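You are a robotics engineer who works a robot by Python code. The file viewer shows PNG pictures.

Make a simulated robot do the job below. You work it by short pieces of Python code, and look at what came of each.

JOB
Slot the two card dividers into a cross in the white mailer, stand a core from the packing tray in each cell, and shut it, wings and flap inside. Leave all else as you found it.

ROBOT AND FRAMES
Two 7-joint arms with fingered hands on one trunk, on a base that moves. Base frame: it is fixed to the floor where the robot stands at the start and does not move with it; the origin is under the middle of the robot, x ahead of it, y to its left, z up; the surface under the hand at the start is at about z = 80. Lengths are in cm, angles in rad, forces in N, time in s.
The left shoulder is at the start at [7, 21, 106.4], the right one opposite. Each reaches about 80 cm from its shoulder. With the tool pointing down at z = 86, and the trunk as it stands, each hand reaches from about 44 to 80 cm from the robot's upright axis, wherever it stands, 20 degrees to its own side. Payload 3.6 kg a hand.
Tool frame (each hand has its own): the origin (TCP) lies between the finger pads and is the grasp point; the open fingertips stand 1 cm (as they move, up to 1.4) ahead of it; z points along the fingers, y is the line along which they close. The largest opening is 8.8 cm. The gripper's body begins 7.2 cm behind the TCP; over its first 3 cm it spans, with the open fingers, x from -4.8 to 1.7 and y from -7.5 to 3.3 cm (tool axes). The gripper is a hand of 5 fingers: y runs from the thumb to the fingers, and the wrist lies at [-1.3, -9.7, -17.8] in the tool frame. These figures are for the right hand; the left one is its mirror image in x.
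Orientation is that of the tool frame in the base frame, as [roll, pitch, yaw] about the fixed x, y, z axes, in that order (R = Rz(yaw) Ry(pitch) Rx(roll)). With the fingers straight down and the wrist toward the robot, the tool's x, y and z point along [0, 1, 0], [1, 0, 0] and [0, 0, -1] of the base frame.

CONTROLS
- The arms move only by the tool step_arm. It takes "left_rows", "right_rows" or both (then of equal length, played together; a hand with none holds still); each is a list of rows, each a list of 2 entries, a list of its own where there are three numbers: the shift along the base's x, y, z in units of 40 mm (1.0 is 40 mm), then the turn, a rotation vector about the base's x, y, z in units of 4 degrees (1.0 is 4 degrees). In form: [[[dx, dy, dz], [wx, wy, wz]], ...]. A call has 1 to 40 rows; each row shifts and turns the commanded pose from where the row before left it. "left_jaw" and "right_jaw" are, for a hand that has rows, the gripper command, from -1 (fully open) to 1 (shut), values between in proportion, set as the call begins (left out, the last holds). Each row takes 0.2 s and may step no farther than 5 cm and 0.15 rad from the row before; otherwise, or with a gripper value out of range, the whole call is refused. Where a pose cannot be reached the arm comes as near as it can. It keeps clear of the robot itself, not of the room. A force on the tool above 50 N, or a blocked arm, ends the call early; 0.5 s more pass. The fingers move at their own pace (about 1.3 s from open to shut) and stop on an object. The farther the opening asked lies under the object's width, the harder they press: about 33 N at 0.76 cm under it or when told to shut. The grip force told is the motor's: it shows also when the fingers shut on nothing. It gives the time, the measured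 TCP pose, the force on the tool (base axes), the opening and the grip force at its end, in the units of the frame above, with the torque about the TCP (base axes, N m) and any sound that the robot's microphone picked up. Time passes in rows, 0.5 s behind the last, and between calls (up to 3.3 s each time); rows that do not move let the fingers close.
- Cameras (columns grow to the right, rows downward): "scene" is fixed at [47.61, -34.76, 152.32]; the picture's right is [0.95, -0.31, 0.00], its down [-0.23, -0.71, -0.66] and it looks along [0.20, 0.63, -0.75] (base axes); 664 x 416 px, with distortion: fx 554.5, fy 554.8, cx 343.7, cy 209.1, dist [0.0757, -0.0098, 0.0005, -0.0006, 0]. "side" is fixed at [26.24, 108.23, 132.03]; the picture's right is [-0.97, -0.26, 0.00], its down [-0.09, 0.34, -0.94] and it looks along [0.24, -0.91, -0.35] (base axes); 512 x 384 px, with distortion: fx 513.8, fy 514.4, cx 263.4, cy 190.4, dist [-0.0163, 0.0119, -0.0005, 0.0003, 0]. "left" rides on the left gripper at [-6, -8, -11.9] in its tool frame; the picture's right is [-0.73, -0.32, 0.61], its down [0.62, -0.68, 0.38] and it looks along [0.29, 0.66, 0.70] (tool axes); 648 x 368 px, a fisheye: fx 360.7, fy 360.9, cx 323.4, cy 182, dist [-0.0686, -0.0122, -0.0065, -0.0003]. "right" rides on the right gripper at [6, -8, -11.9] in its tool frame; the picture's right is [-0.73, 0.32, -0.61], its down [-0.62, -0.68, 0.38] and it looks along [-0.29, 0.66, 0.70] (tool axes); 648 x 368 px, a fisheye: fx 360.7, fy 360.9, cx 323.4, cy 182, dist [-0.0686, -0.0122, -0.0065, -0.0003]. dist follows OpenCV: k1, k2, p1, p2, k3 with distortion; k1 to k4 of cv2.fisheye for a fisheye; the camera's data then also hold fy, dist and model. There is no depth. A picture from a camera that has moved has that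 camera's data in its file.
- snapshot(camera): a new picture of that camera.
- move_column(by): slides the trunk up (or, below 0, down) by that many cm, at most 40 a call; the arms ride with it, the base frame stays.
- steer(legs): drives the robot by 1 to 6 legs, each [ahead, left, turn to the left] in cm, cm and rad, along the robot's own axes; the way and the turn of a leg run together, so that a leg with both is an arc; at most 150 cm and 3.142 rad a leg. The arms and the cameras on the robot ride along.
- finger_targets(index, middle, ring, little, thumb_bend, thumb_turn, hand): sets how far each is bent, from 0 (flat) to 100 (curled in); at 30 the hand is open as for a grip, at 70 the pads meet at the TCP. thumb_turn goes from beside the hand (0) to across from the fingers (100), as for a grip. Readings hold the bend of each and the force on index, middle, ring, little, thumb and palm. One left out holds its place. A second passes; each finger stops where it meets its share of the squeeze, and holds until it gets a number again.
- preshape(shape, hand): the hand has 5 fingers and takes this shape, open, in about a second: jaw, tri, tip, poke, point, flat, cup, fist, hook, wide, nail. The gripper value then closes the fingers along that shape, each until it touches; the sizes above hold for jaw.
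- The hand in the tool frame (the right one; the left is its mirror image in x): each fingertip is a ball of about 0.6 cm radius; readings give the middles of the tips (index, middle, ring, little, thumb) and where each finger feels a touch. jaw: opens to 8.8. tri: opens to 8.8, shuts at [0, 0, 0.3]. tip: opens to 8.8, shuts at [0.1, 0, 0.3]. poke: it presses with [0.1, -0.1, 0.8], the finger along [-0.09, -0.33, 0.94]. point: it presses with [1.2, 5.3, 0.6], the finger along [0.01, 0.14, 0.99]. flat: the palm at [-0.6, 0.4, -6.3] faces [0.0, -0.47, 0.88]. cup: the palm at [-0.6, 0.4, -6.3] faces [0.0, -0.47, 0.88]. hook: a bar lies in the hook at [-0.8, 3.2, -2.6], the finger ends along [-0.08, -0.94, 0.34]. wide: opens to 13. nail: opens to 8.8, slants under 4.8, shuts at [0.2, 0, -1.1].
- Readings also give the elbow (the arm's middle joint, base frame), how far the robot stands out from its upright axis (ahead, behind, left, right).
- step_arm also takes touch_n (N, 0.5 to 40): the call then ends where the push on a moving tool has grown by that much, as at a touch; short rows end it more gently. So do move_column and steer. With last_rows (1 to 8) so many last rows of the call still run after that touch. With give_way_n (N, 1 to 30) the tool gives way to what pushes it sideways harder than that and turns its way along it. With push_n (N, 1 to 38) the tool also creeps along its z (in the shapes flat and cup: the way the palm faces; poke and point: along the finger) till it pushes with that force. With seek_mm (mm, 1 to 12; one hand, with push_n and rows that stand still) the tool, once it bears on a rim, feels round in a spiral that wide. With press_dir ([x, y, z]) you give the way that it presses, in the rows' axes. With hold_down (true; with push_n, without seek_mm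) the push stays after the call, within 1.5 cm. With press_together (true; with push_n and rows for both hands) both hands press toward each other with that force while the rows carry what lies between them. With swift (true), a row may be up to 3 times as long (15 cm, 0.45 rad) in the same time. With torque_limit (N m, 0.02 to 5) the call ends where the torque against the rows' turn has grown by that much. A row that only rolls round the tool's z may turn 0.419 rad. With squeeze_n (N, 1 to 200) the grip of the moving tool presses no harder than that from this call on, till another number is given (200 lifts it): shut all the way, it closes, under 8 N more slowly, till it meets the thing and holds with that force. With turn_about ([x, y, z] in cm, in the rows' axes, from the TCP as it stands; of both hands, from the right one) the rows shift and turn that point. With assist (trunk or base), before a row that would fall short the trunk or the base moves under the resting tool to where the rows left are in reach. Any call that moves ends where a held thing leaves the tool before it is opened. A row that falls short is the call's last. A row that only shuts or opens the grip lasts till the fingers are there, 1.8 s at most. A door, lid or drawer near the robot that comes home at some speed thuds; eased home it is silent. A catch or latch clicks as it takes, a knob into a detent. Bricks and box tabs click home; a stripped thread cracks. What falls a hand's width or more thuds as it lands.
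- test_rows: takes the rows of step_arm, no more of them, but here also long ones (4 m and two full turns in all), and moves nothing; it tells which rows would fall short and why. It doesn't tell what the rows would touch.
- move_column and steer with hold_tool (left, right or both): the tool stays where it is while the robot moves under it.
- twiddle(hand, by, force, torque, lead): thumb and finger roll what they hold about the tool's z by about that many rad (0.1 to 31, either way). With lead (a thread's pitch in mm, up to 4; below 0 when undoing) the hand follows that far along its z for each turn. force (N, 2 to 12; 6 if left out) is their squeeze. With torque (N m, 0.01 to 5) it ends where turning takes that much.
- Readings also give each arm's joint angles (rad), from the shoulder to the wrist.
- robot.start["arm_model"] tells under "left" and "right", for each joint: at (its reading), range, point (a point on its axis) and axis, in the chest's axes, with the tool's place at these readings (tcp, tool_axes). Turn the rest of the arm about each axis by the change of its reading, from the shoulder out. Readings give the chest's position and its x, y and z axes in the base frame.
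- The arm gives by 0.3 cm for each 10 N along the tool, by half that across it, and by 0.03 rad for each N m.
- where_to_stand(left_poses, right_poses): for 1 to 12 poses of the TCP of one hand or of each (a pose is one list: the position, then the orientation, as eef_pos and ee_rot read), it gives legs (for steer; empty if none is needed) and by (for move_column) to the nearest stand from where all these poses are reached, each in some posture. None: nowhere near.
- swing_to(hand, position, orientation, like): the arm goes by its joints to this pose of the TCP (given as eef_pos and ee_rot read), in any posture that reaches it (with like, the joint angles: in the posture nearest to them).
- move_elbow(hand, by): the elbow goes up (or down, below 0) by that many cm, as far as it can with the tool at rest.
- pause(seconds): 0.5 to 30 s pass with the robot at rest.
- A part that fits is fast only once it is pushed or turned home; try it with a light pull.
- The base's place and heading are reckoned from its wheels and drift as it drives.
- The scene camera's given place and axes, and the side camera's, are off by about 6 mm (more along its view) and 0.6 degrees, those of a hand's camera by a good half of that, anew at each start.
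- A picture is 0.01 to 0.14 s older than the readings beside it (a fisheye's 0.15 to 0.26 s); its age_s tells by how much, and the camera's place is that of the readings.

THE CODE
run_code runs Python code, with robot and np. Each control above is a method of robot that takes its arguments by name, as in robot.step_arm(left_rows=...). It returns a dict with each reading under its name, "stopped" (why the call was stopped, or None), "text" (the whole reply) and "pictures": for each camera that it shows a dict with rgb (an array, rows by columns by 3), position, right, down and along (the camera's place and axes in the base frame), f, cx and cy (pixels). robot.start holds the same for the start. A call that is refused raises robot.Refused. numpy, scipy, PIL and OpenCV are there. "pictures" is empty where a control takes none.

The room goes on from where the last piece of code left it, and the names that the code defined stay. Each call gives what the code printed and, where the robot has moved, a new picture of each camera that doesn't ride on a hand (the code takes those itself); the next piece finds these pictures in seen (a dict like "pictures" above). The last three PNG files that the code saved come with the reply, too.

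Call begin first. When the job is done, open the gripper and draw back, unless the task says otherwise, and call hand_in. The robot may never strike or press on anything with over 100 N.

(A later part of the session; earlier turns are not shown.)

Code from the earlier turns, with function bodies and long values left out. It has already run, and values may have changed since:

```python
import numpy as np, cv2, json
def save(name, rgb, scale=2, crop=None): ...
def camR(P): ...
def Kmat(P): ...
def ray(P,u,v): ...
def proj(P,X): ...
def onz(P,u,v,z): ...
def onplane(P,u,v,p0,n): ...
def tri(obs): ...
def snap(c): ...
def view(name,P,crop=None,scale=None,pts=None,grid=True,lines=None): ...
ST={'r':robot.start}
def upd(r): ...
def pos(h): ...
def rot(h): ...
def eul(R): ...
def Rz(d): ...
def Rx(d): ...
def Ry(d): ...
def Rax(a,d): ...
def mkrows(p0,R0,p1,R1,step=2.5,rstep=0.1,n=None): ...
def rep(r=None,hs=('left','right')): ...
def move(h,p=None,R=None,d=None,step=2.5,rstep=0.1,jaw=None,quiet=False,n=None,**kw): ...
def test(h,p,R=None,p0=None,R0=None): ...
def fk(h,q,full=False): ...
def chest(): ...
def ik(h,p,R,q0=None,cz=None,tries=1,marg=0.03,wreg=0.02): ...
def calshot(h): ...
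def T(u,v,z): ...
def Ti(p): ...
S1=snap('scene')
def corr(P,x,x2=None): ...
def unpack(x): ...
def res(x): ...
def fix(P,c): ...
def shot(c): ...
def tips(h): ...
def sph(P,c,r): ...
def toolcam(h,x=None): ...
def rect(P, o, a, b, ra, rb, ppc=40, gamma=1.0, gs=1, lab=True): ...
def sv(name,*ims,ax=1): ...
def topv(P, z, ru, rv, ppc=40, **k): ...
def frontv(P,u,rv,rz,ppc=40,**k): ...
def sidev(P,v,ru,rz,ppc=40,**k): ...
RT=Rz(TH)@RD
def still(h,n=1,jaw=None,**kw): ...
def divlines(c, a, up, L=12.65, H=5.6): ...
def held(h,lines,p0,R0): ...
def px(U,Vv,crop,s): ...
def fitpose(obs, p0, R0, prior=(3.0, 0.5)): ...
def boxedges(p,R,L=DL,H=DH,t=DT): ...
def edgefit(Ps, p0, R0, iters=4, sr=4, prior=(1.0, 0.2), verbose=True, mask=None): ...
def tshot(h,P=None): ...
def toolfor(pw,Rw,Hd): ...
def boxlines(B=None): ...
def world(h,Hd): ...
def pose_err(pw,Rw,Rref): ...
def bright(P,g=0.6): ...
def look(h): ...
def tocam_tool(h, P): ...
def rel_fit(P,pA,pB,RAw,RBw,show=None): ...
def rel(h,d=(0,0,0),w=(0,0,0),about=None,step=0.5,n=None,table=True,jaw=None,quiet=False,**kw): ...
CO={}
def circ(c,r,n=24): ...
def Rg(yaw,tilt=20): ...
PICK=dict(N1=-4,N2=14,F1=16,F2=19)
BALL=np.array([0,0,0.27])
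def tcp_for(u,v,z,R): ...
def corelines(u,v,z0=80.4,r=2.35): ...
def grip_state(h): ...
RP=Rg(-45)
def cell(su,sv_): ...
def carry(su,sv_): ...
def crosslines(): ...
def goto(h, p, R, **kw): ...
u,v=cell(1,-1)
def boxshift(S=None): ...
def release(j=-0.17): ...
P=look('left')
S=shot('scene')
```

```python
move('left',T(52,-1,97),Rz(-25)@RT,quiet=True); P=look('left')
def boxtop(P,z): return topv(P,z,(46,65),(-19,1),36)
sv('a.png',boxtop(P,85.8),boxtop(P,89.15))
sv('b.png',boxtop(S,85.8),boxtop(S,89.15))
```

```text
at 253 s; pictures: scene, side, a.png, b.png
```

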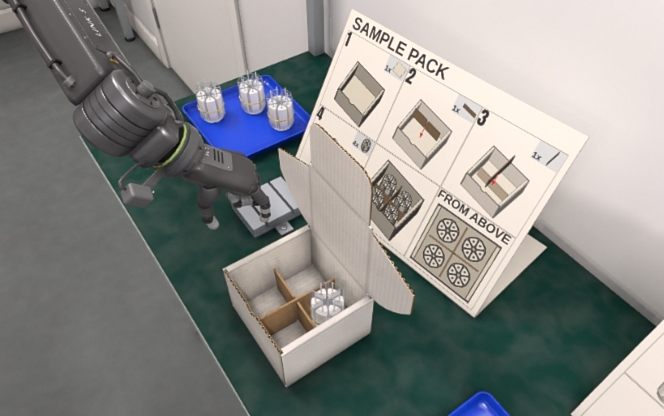

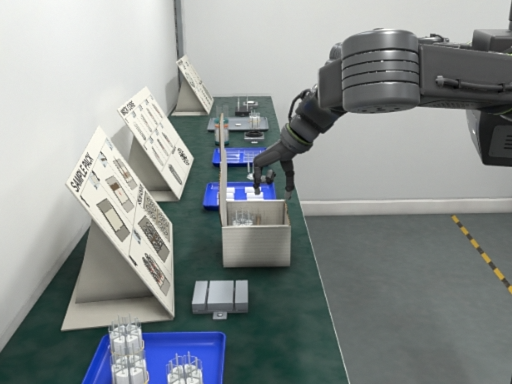

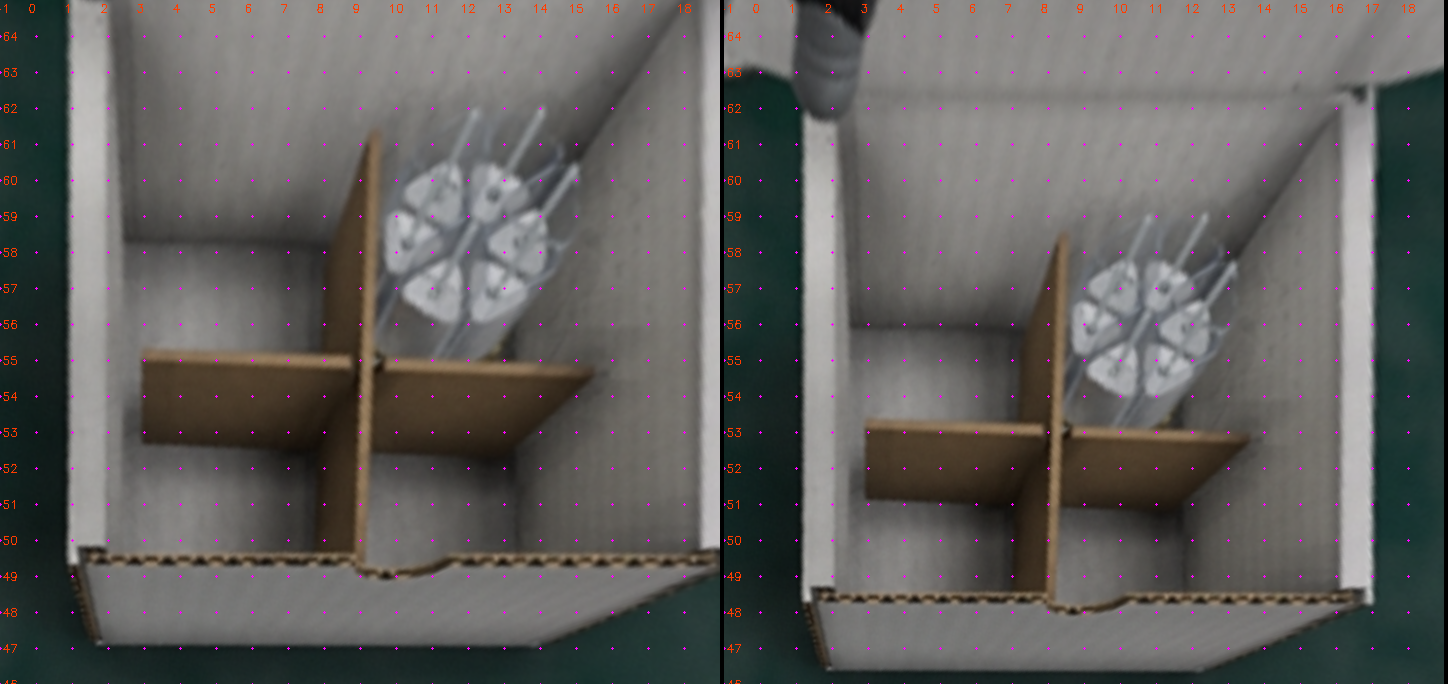

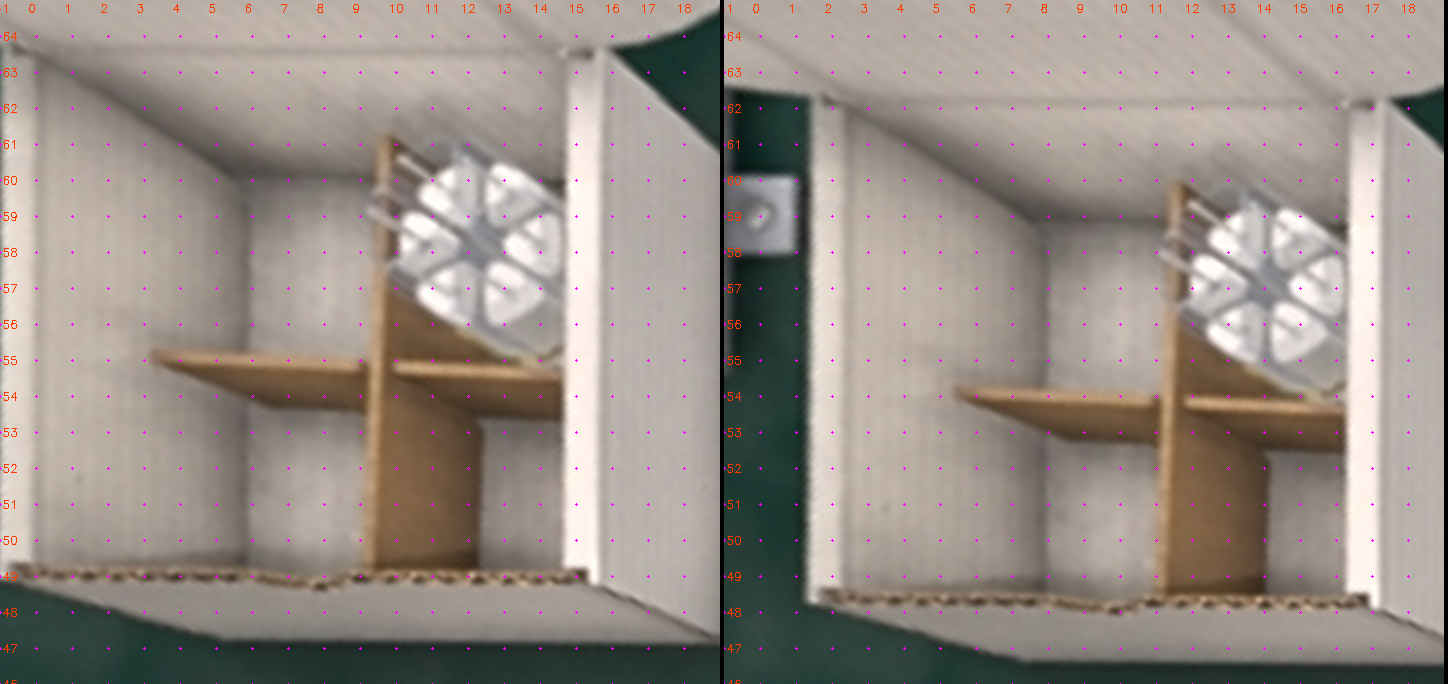

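```python
def hover(k):
    R=Rg(PICK[k])
    move('left',T(55,18,99),Rg(-5),quiet=True,jaw=-0.5)
    move('left',tcp_for(CO[k][0],CO[k][1],96,R),R,quiet=True)
    move('left',tcp_for(CO[k][0],CO[k][1],90,R),R,step=1.5,quiet=True)
    P=look('left'); print('ball',Ti(pos('left')+rot('left')@BALL),'by cam',Ti(P['raw']['position']-rot('left')@(np.array([-6,-8,-11.9])-BALL)))
    view('a.png',bright(P,.8),(200,100,500,368),lines=corelines(*CO[k][:2]),grid=False)
    sv('c.png',topv(P,85.7,(CO[k][0]-4,CO[k][0]+4),(CO[k][1]-4,CO[k][1]+4),80))
    return P
k='N2'; P=hover(k)
```

```text
ball [65.99 39.4  90.21] by cam [65.94 39.28 89.89]
at 261 s; pictures: scene, side, a.png, c.png
```

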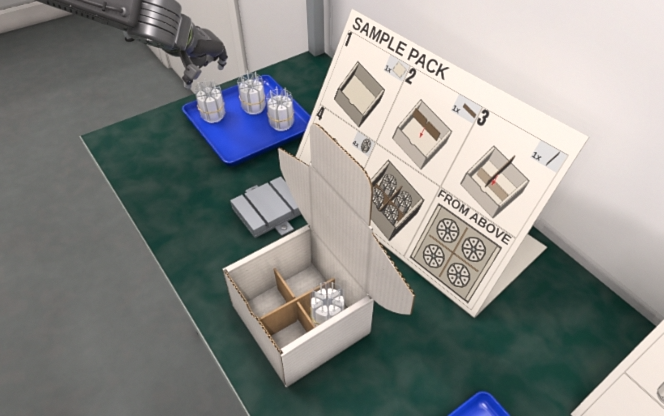

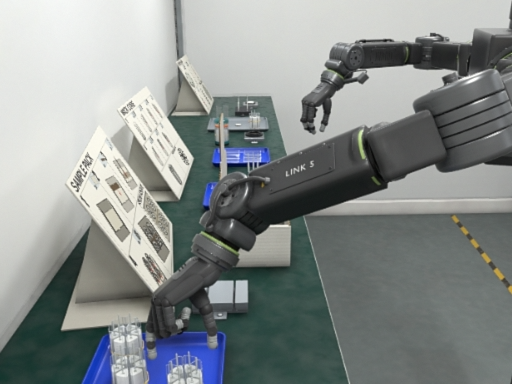

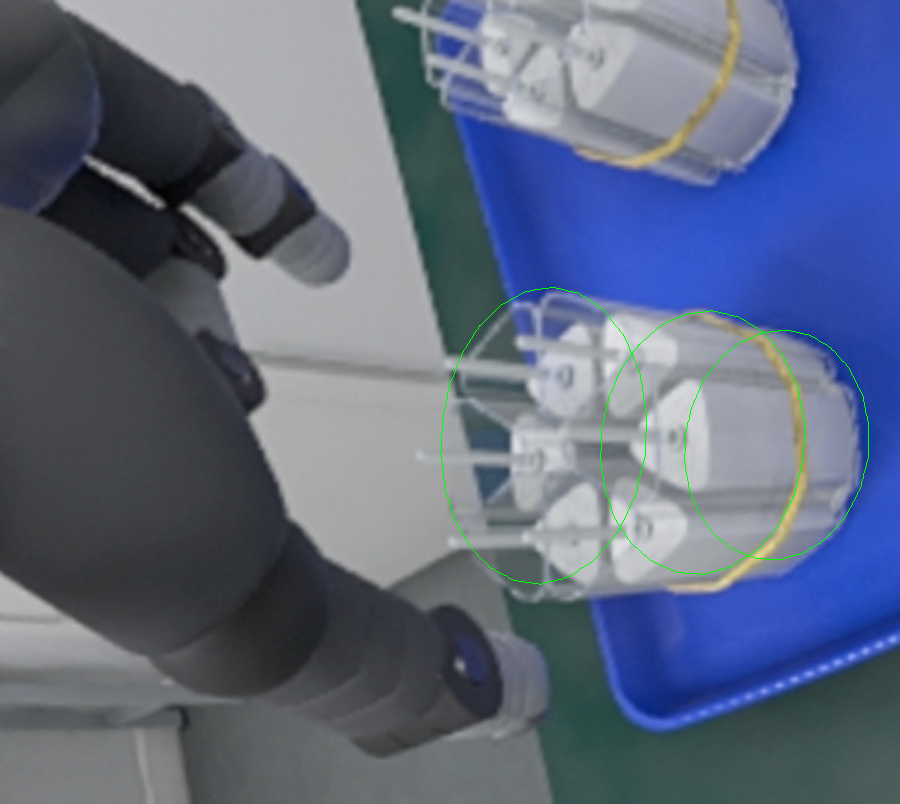

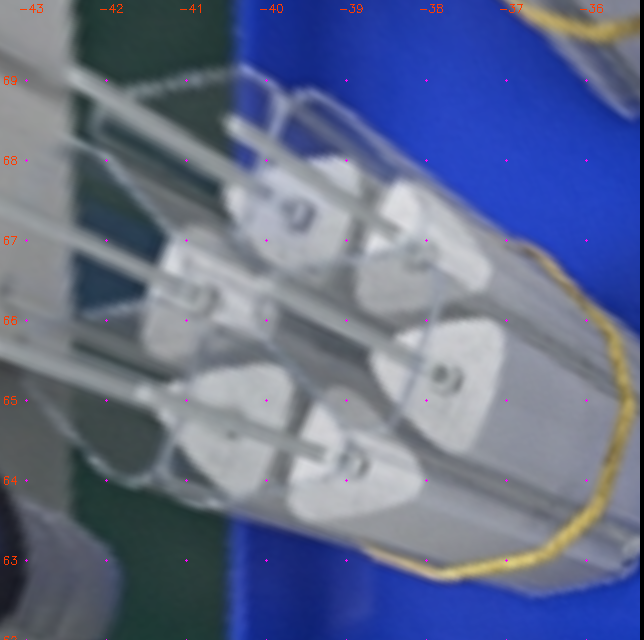

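```python
def pick(k):
    R=Rg(PICK[k])
    move('left',tcp_for(CO[k][0],CO[k][1],87.3,R),R,step=1,touch_n=3,quiet=True)
    move('left',tcp_for(CO[k][0],CO[k][1],86.25,R),R,step=0.4,touch_n=3,quiet=True)
    print('ball',Ti(pos('left')+rot('left')@BALL))
    still('left',1,-0.22,squeeze_n=9)
    still('left',5,0.3,squeeze_n=9); grip_state('left')
    rel('left',(0,0,1.5),step=0.5)
    still('left',3); grip_state('left')
    f=ST['r']['left_finger forces']; return f[0]>5 and f[4]>5 and 3.8<ST['r']['left_opening']<4.6
def carry(u,v,R):
    p=Ti(pos('left'))
    move('left',T(p[0],p[1],97.5),rot('left'),step=1.5,quiet=True)
    move('left',tcp_for(55,16,98.5,Rg(-25)),Rg(-25),step=1.8,rstep=0.06,quiet=True)
    move('left',tcp_for(min(u,55.5),v,97,R),R,step=1.8,rstep=0.06,quiet=True)
    move('left',tcp_for(min(u,57.9),v,96,R),R,step=1,quiet=True,touch_n=3)
    move('left',tcp_for(u,v,92.6,R),R,step=0.8,touch_n=2.5,quiet=True)
    P=look('left'); grip_state('left'); print('ball',Ti(pos('left')+rot('left')@BALL),'by cam',Ti(P['raw']['position']-rot('left')@(np.array([-6,-8,-11.9])-BALL)))
    view('a.png',bright(P,.8),(200,60,600,368),lines=circ(T(u,v,80.25),2.35)+circ(T(u,v,85.8),2.5),grid=False)
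    view('b.png',bright(shot('side'),.8),(190,130,320,240),grid=False)
CO['N2'][:2]=(65.87,39.27)
if pick('N2'): carry(58.35,-6.4,Rg(-45))
```

```text
ball [66.19 39.42 86.3 ]
open 4.15 gf 9.1 ff [8.6, 0.0, 0.0, 0.1, 8.5, 0.1] tips [[0.02, 2.68, 0.38], [0.04, -2.69, 0.26]] touch [[-0.01, 2.47, 0.31], None, None, None, [0.03, -2.32, 0.25]] meanF [0.12, -0.08, -0.28]
rel left [66.14 39.22 87.96] F [ 0.74 -0.33 -0.3 ] stop: None []
open 4.15 gf 9.2 ff [8.6, 0.0, 0.0, 0.0, 8.6, 0.0] tips [[0.02, 2.68, 0.38], [0.04, -2.69, 0.26]] touch [[0.04, 2.38, 0.22], None, None, None, [0.1, -2.34, 0.36]] meanF [-0.03, -0.4, -0.37]
open 4.14 gf 9.1 ff [8.5, 0.0, 0.0, 0.0, 8.6, 0.1] tips [[0.02, 2.68, 0.38], [-0.01, -2.71, 0.2]] touch [[0.09, 2.41, 0.33], None, None, None, [0.02, -2.3, 0.2]] meanF [0.12, -0.35, -0.36]
ball [58.51 -6.2  92.6 ] by cam [58.48 -6.41 92.46]
at 283 s; pictures: scene, side, a.png, b.png
```

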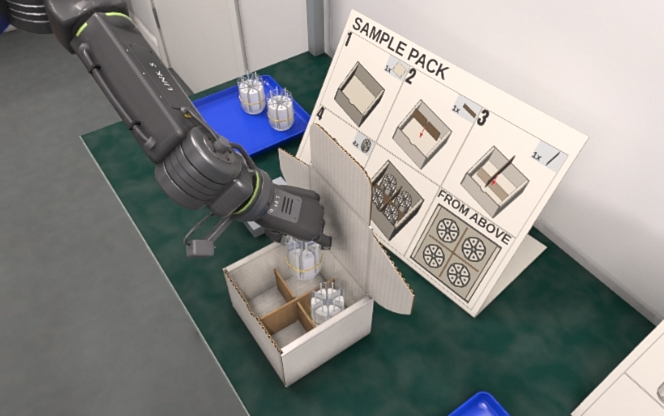

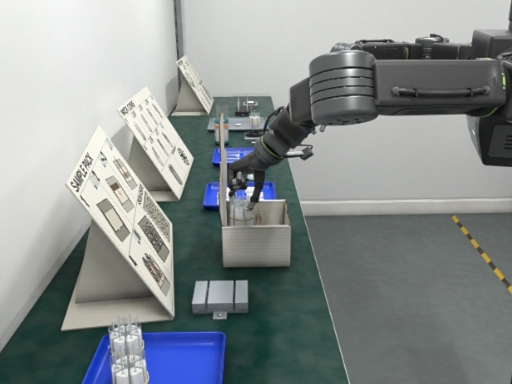

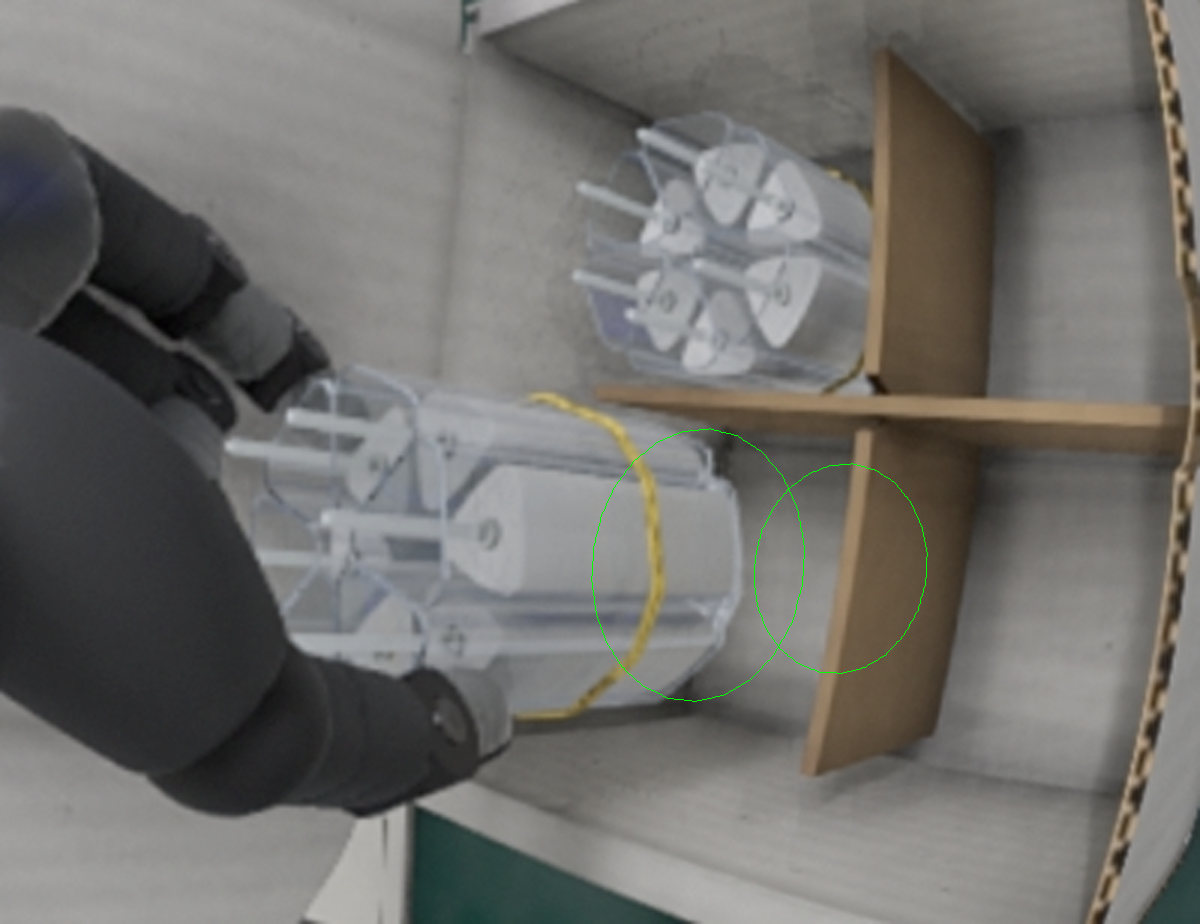

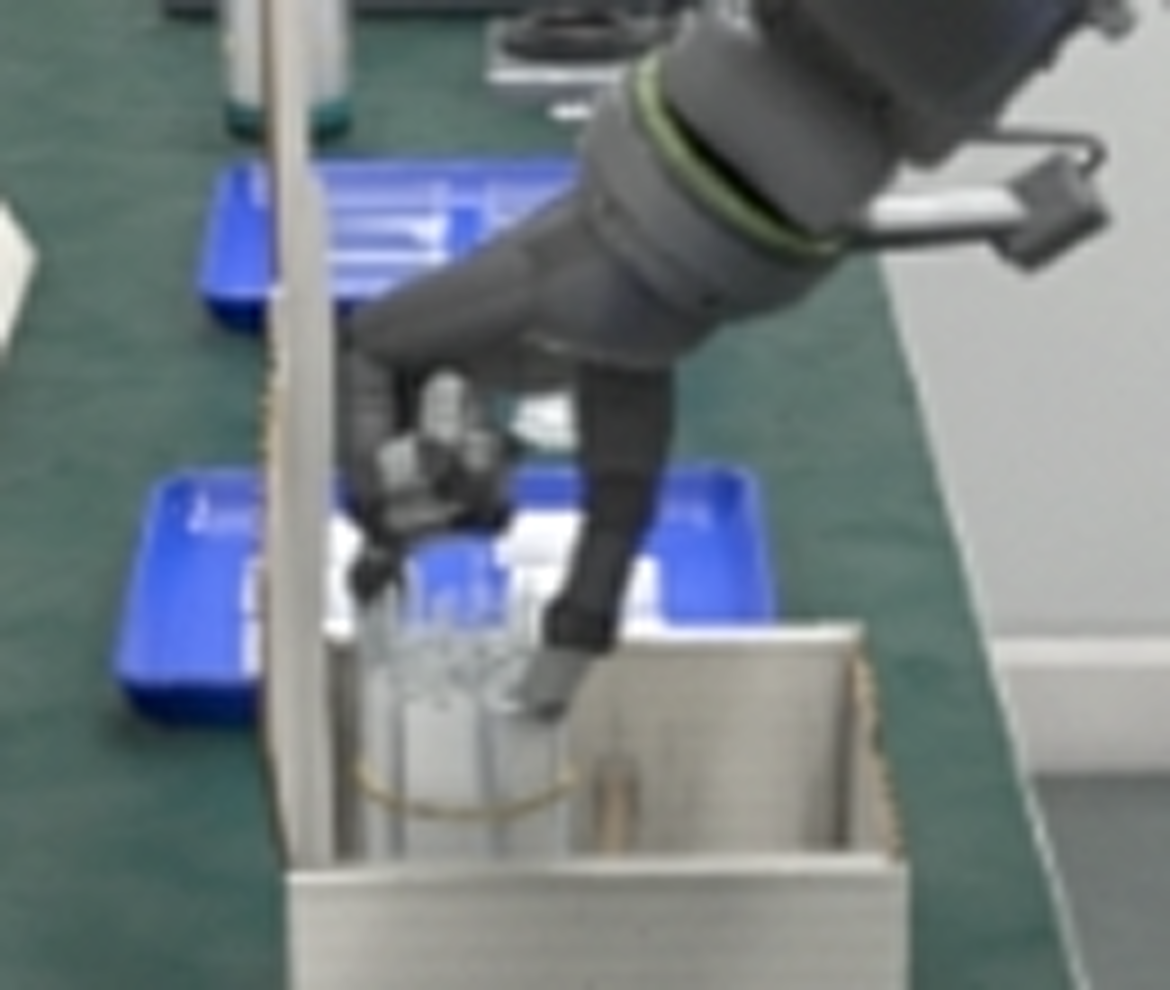

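```python
def lower(du=0,dv=0):
    rel('left',(du,dv,0),n=1,quiet=True)
    z=Ti(pos('left')+rot('left')@BALL)[2]
    r=rel('left',(0,0,86.9-z),step=0.5,touch_n=2.5)
    r=still('left',3); grip_state('left')
    z=Ti(pos('left')+rot('left')@BALL)[2]
    if z>87.3 or np.linalg.norm(r['left_mean force'])>1.0: print('blocked?'); return False
    rel('left',(0,0,-1.1),step=0.15,touch_n=2)
    r=still('left',3); grip_state('left'); z=Ti(pos('left')+rot('left')@BALL); print(z)
    P=shot('left'); view('a.png',bright(P,.8),(200,60,600,368),grid=False)
    return z[2]<86.55
if lower(-0.15,-0.05):
    release(-0.1); 
    move('left',T(52,-1,97),Rz(-25)@RT,quiet=True); P=look('left'); boxshift()
    sv('b.png',boxtop(P,85.8),boxtop(P,89.15))
```

```text
rel left [58.15 -6.49 87.27] F [ 0.32 -0.31  0.2 ] stop: None []
open 4.14 gf 9.0 ff [8.6, 0.0, 0.1, 0.0, 8.6, 0.0] tips [[0.02, 2.68, 0.38], [-0.01, -2.71, 0.2]] touch [[0.03, 2.37, 0.33], None, None, None, [-0.06, -2.35, 0.23]] meanF [0.08, 0.1, -0.04]
rel left [58.19 -6.47 86.39] F [0.68 0.52 0.6 ] stop: stopped in row 8 (left hand): the force on the tool changed by as much as was asked; the commanded pose now lies on the row's line, as far along as the tool got []
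open 4.14 gf 8.7 ff [8.7, 0.1, 0.0, 0.0, 8.6, 0.1] tips [[0.02, 2.68, 0.38], [-0.01, -2.71, 0.2]] touch [[-0.01, 2.43, 0.29], None, None, None, [0.0, -2.37, 0.15]] meanF [-0.11, 0.06, 0.13]
[58.26 -6.4  86.14]
open 4.93 gf 0.1 ff [0.0, 0.1, 0.0, 0.0, 0.1, 0.0] tips [[-0.02, 2.99, 0.42], [-0.08, -2.99, 0.1]] touch None meanF [-0.45, -0.2, -0.22]
box shift [('FRb', 1.0, array([ 0.01, -0.05])), ('BRb', 1.0, array([-0.02, -0.08])), ('FLb', 1.0, array([ 0.03, -0.02]))]
at 299 s; pictures: scene, side, a.png, b.png
```

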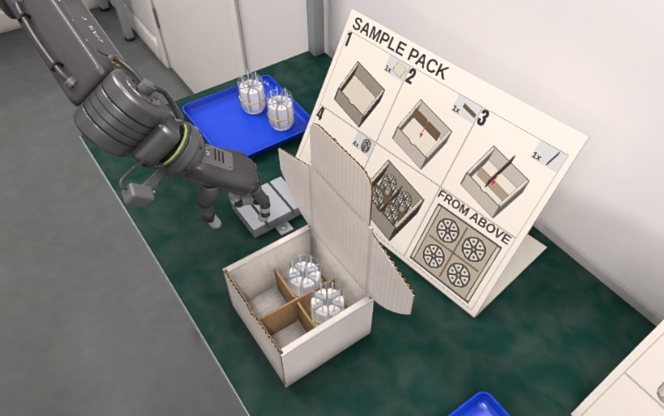

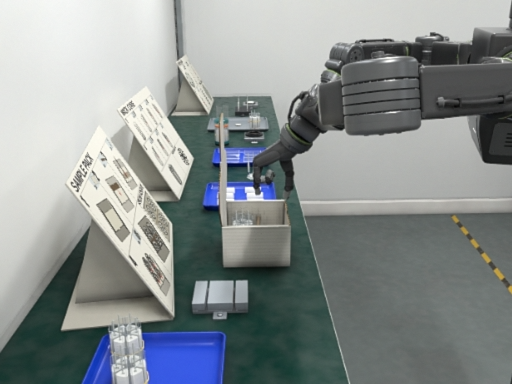

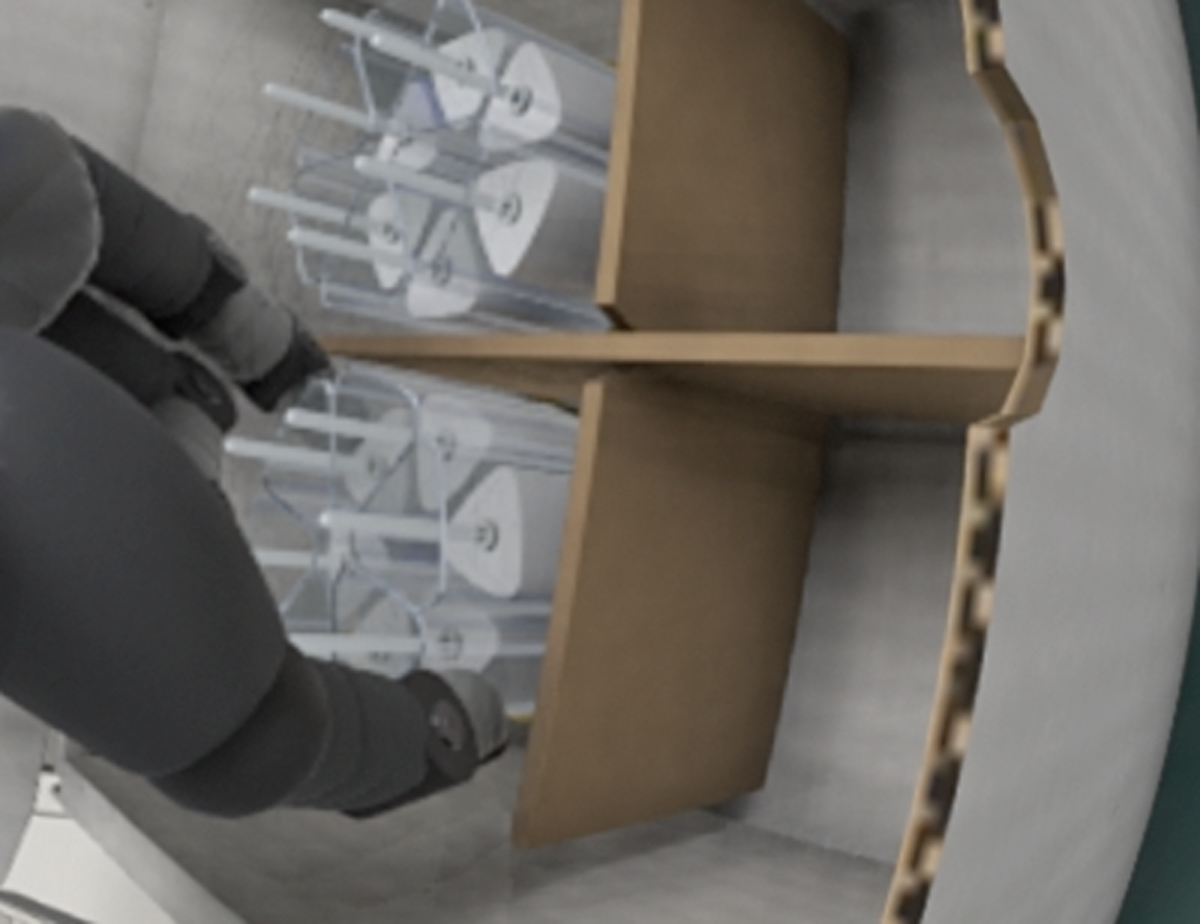

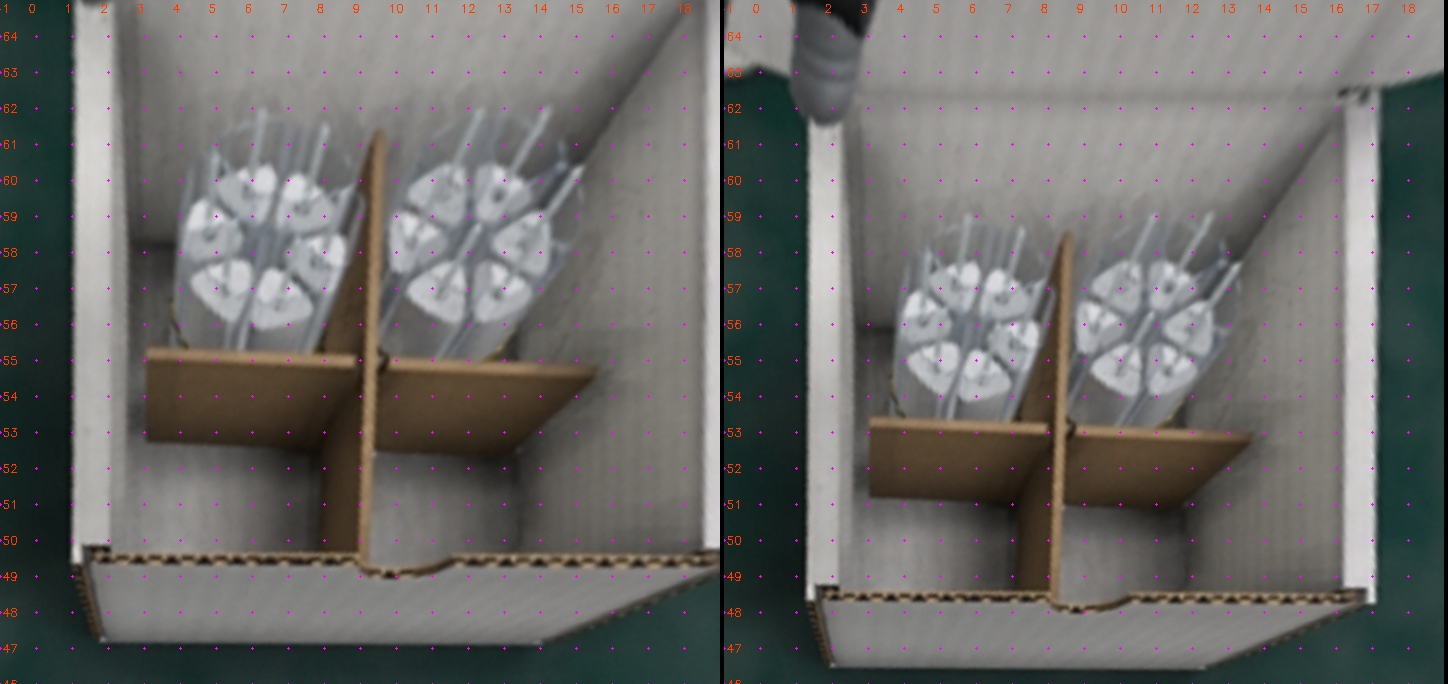

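```python
RQ=Rg(-90,25)
print(test('left',tcp_for(53.4,-9.3,93,RQ),RQ))
move('left',tcp_for(53.4,-9.3,94,RQ),RQ,jaw=0.25,quiet=True)
move('left',tcp_for(53.4,-9.3,88,RQ),RQ,step=1,touch_n=2.5,quiet=True)
move('left',tcp_for(53.4,-9.3,85.1,RQ),RQ,step=0.5,touch_n=2.5)
P=look('left'); print(Ti(tips('left')))
view('a.png',bright(P,.8),(200,60,600,368),grid=False)
view('b.png',shot('scene'),(210,210,390,400),grid=False)
```

```text
every row is in reach
left fingertips at the last pose, as now bent (base frame): [[54.7, 4.1, 92.9], [52.7, 7.0, 97.3], [53.5, 7.4, 98.5], [54.0, 7.8, 99.3], [52.9, 9.9, 93.1]]
move left: err 0.28 cm 0.5 deg
t 307.2 stopped: None
  left p [53.78, 6.6, 85.1] rot [3.14, -0.439, 0.29] F [-1.0, 0.3, -1.0] open 3.31 gf 0.0 ff [0.1, 0.1, 0.1, 0.0, 0.1, 0.1]
     q [1.471, 0.621, -2.049, 1.766, 0.621, -0.463, 0.361] elbow [32.93, 36.93, 116.35]
[[ 53.52 -11.7   84.92]
 [ 52.34  -9.08  88.95]
 [ 53.34  -8.78  90.2 ]
 [ 53.88  -8.74  91.08]
 [ 53.46  -7.12  84.96]]
at 308 s; pictures: scene, side, a.png, b.png
```

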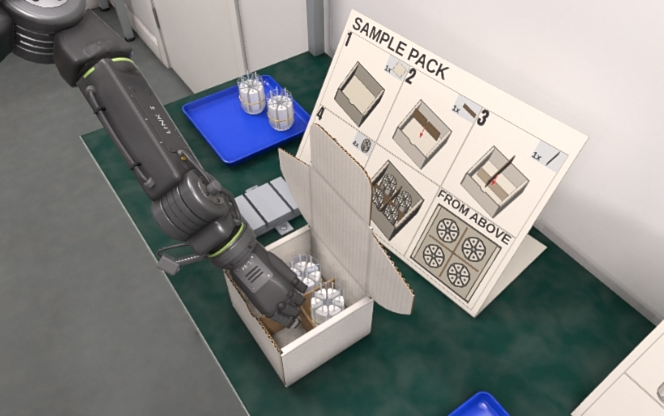

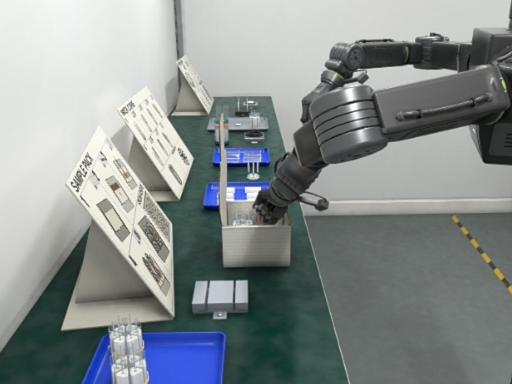

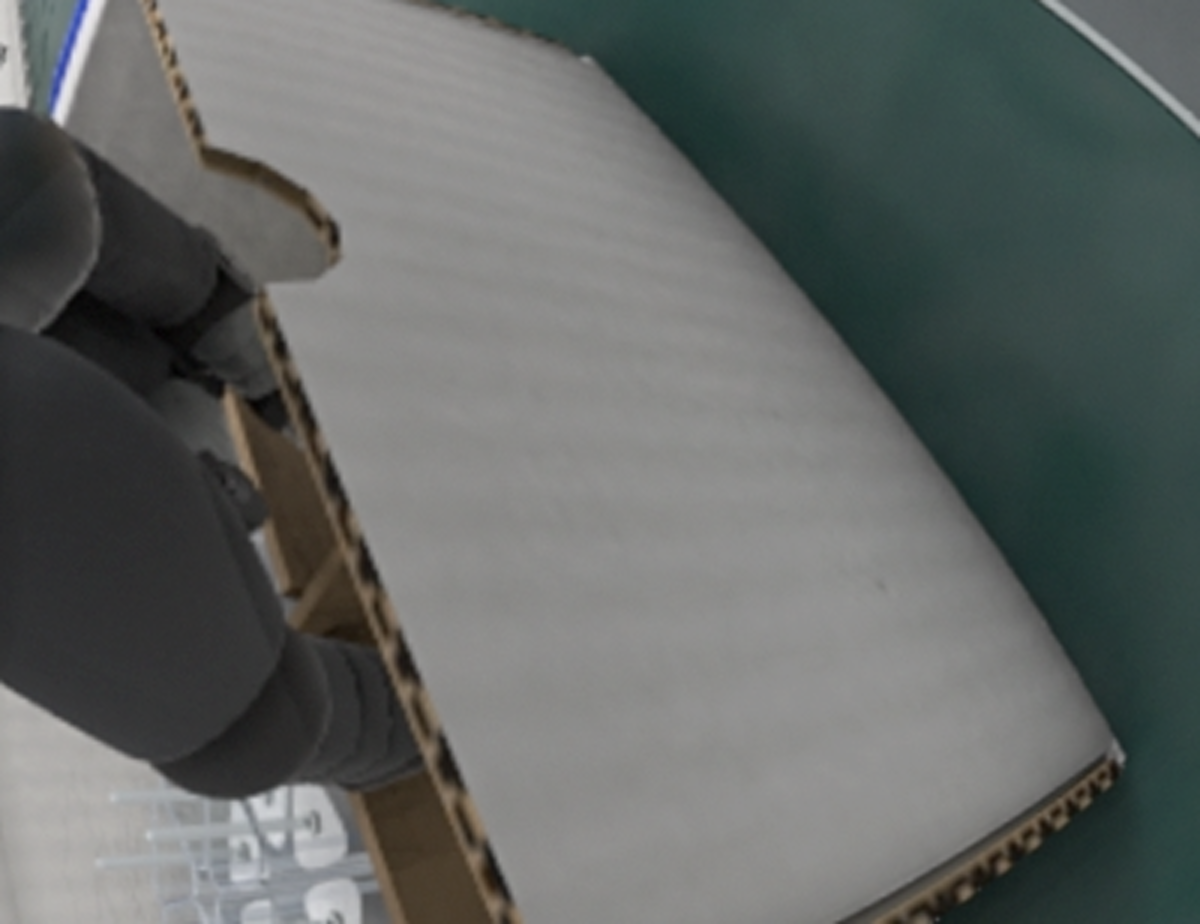

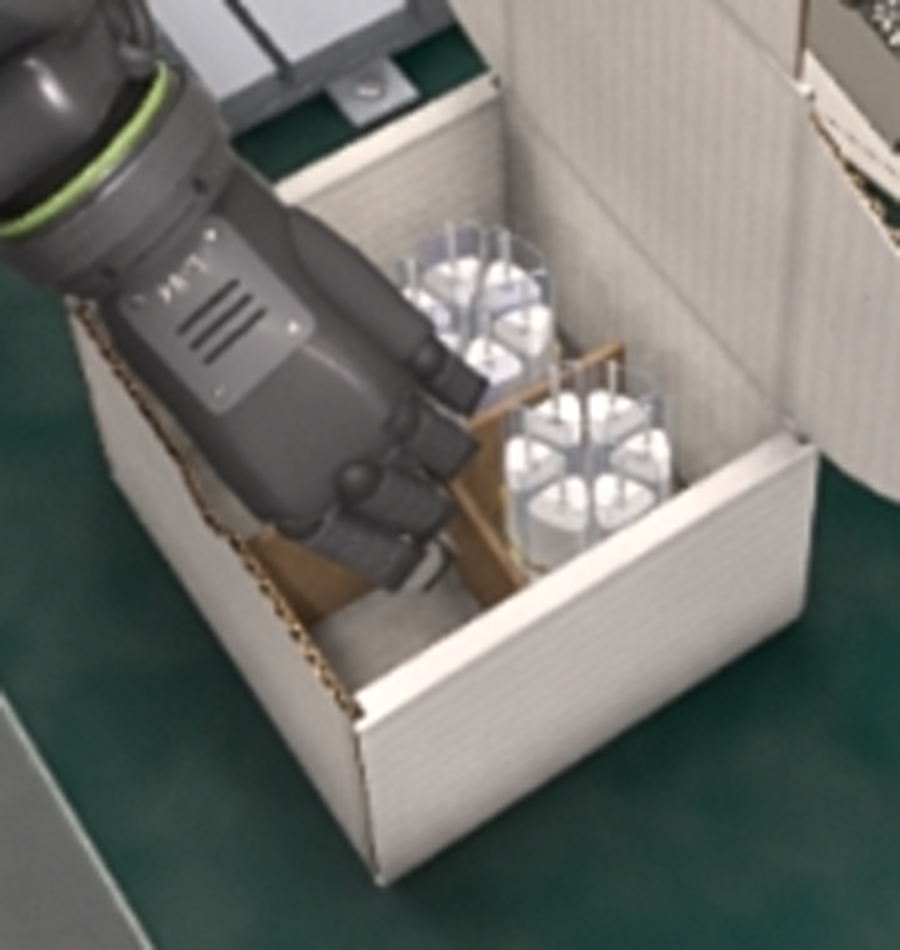

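```python
rel('left',(1.35,0.05,0),step=0.12,touch_n=2.5)
still('left',3); grip_state('left'); print(Ti(tips('left'))[[0,4]])
S=shot('scene'); boxshift(S)
sv('a.png',boxtop(S,85.8))
```

```text
rel left [54.68 -9.39 85.14] F [ 0.13 -0.25 -0.1 ] stop: None []
open 3.31 gf 0.0 ff [0.0, 0.0, 0.1, 0.1, 0.1, 0.0] tips [[0.08, 2.3, 0.23], [0.02, -2.28, 0.15]] touch None meanF [0.14, 0.17, -0.09]
[[ 54.88 -11.66  84.98]
 [ 54.82  -7.08  85.02]]
box shift [('FRb', 1.0, array([ 0.01, -0.05])), ('BRb', 1.0, array([-0.02, -0.08])), ('FLb', 0.99, array([ 0.03, -0.02]))]
at 312 s; pictures: scene, side, a.png
```

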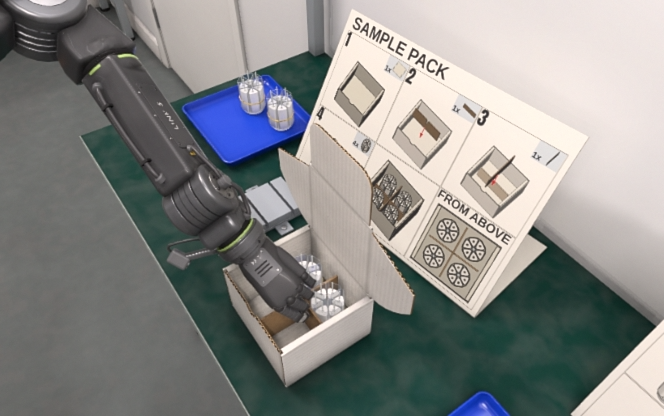

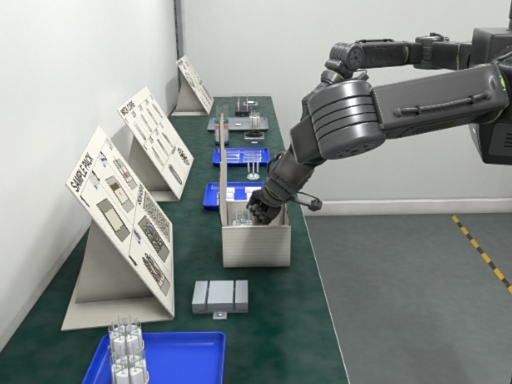

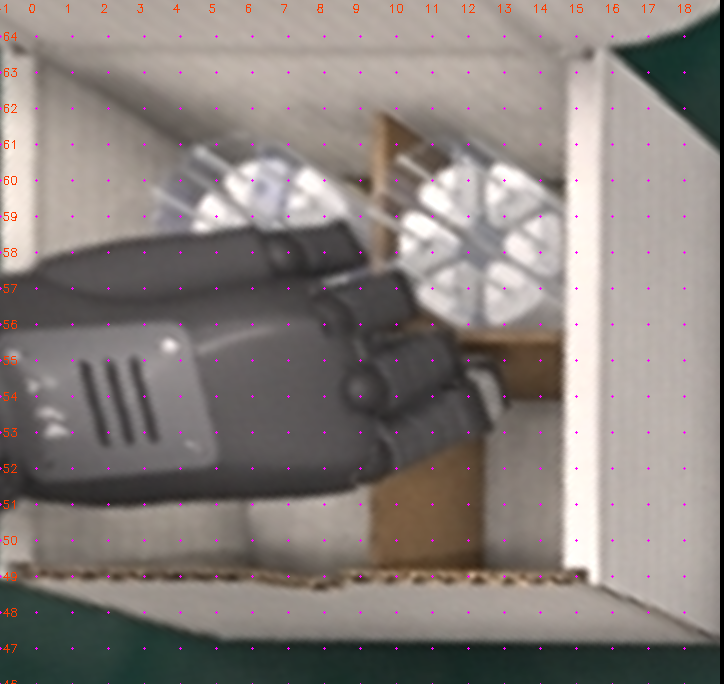

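```python
rel('left',(0.15,0,0),step=0.08,touch_n=2.5)
rel('left',(-0.7,0,0),step=0.3,quiet=True)
rel('left',(0,0,8),step=1.2,quiet=True)
move('left',T(52,-1,97),Rz(-25)@RT,quiet=True); P=look('left'); boxshift()
sv('b.png',boxtop(P,85.8),boxtop(P,89.15))
k='F1'; P=hover(k)
```

```text
rel left [54.87 -9.44 85.25] F [-0.18 -0.57 -0.2 ] stop: None []
box shift [('FRb', 1.0, array([ 0.01, -0.05])), ('BRb', 1.0, array([-0.02, -0.08])), ('FLb', 1.0, array([ 0.03, -0.02]))]
ball [75.77 29.78 89.94] by cam [75.77 29.55 89.87]
at 326 s; pictures: scene, side, b.png, a.png, c.png
```

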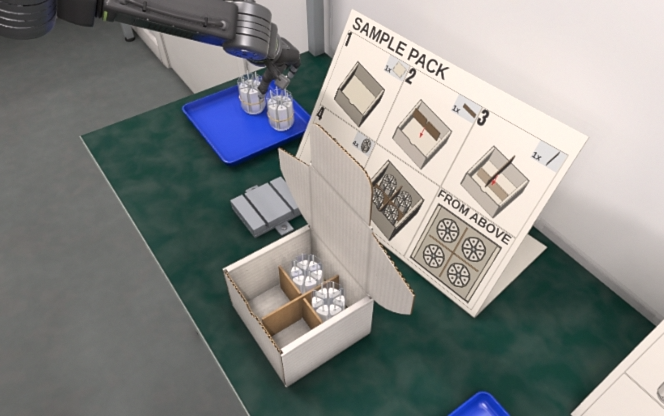

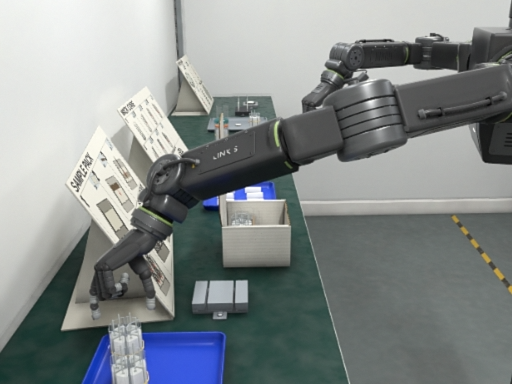

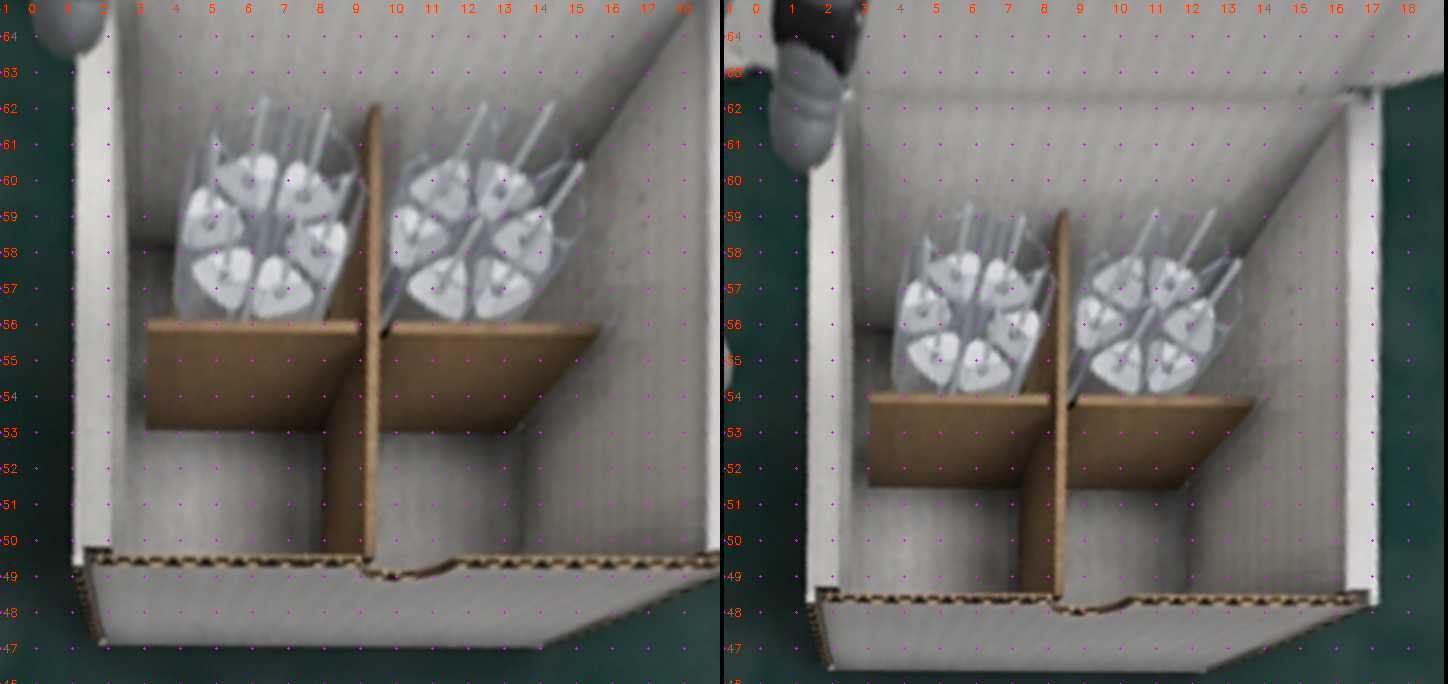

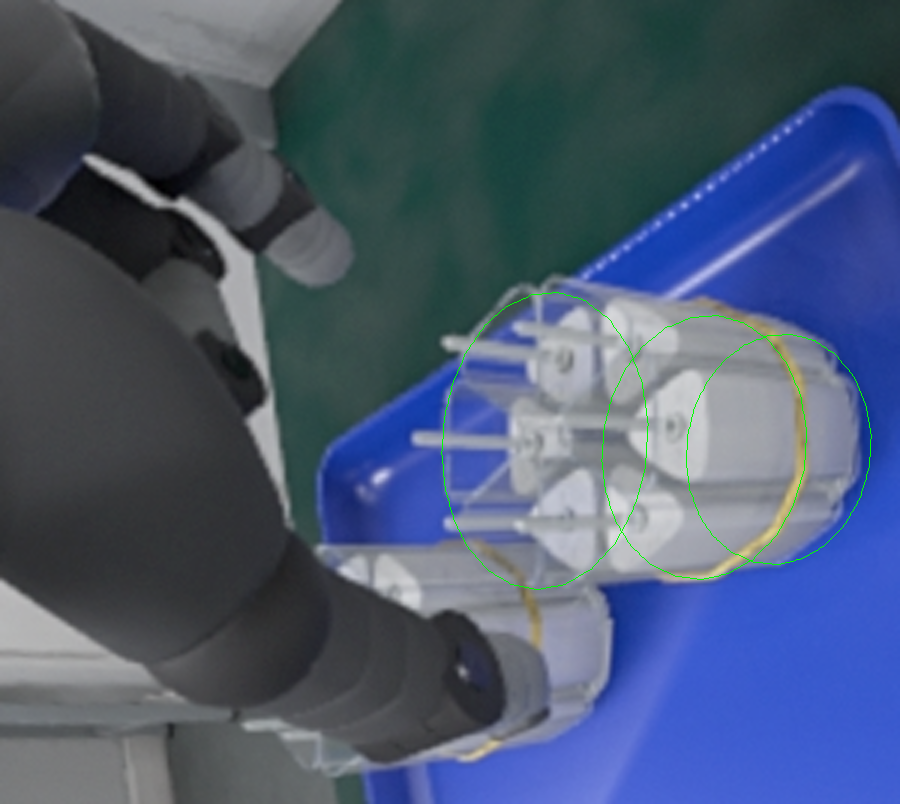

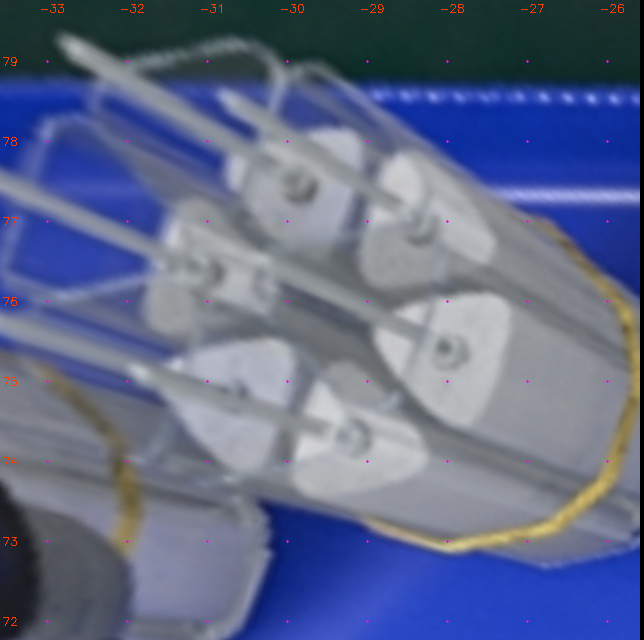

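```python
for z in(86.3,97):
    print(ik('left',tcp_for(52.95,-12.25,z,Rg(45,10)),Rg(45,10),q0=np.array([1.8,.3,-2.2,1.7,.8,-1.2,2.5]))[:3])
    print(ik('left',tcp_for(52.95,-12.25,z,Rg(40,10)),Rg(40,10),q0=np.array([1.8,.3,-2.2,1.7,.8,-1.2,2.5]))[:3])
    print(ik('left',tcp_for(52.95,-12.25,z,Rg(40,10)),Rg(40,10),q0=np.array([1.8,.3,-2.2,1.7,.8,-1.2,2.5]),cz=130)[:3])
    print(ik('left',tcp_for(52.95,-12.25,z,Rg(-45,0)),Rg(-45,0),q0=np.array([1.8,.3,-2.2,1.7,.8,-1.2,1]))[:3])
```

```text
(np.float64(0.006782628445047586), array([ 1.68, -0.21, -2.45,  1.09,  1.73, -1.38,  2.25]), array([ 36.85,  12.87, 121.71]))
(np.float64(0.005364435983476995), array([ 1.68, -0.17, -2.4 ,  1.15,  1.63, -1.38,  2.23]), array([ 37.13,  13.93, 121.73]))
(np.float64(0.00589506802988823), array([ 1.35, -0.19, -2.31,  0.85,  1.38, -1.38,  2.17]), array([ 35.68,  13.07, 121.49]))
(np.float64(0.0007385405447797293), array([ 1.2 ,  0.55, -1.61,  1.7 ,  0.73, -0.93,  0.9 ]), array([ 32.9 ,  34.7 , 110.64]))
(np.float64(0.007666362338467611), array([ 2.01, -0.22, -2.5 ,  1.25,  1.98, -1.38,  2.16]), array([ 34.95,  12.6 , 130.95]))
(np.float64(0.0057180189119124215), array([ 2.  , -0.17, -2.44,  1.3 ,  1.87, -1.38,  2.15]), array([ 35.31,  13.88, 130.93]))
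(np.float64(0.005364271716999474), array([ 1.72, -0.17, -2.41,  1.18,  1.66, -1.38,  2.22]), array([ 37.06,  13.94, 132.36]))
(np.float64(0.0008127112409798855), array([ 1.58,  0.59, -1.76,  1.83,  1.  , -0.96,  0.97]), array([ 34.3 ,  35.61, 120.33]))
at 326 s; pictures: none, as the robot has not moved
```

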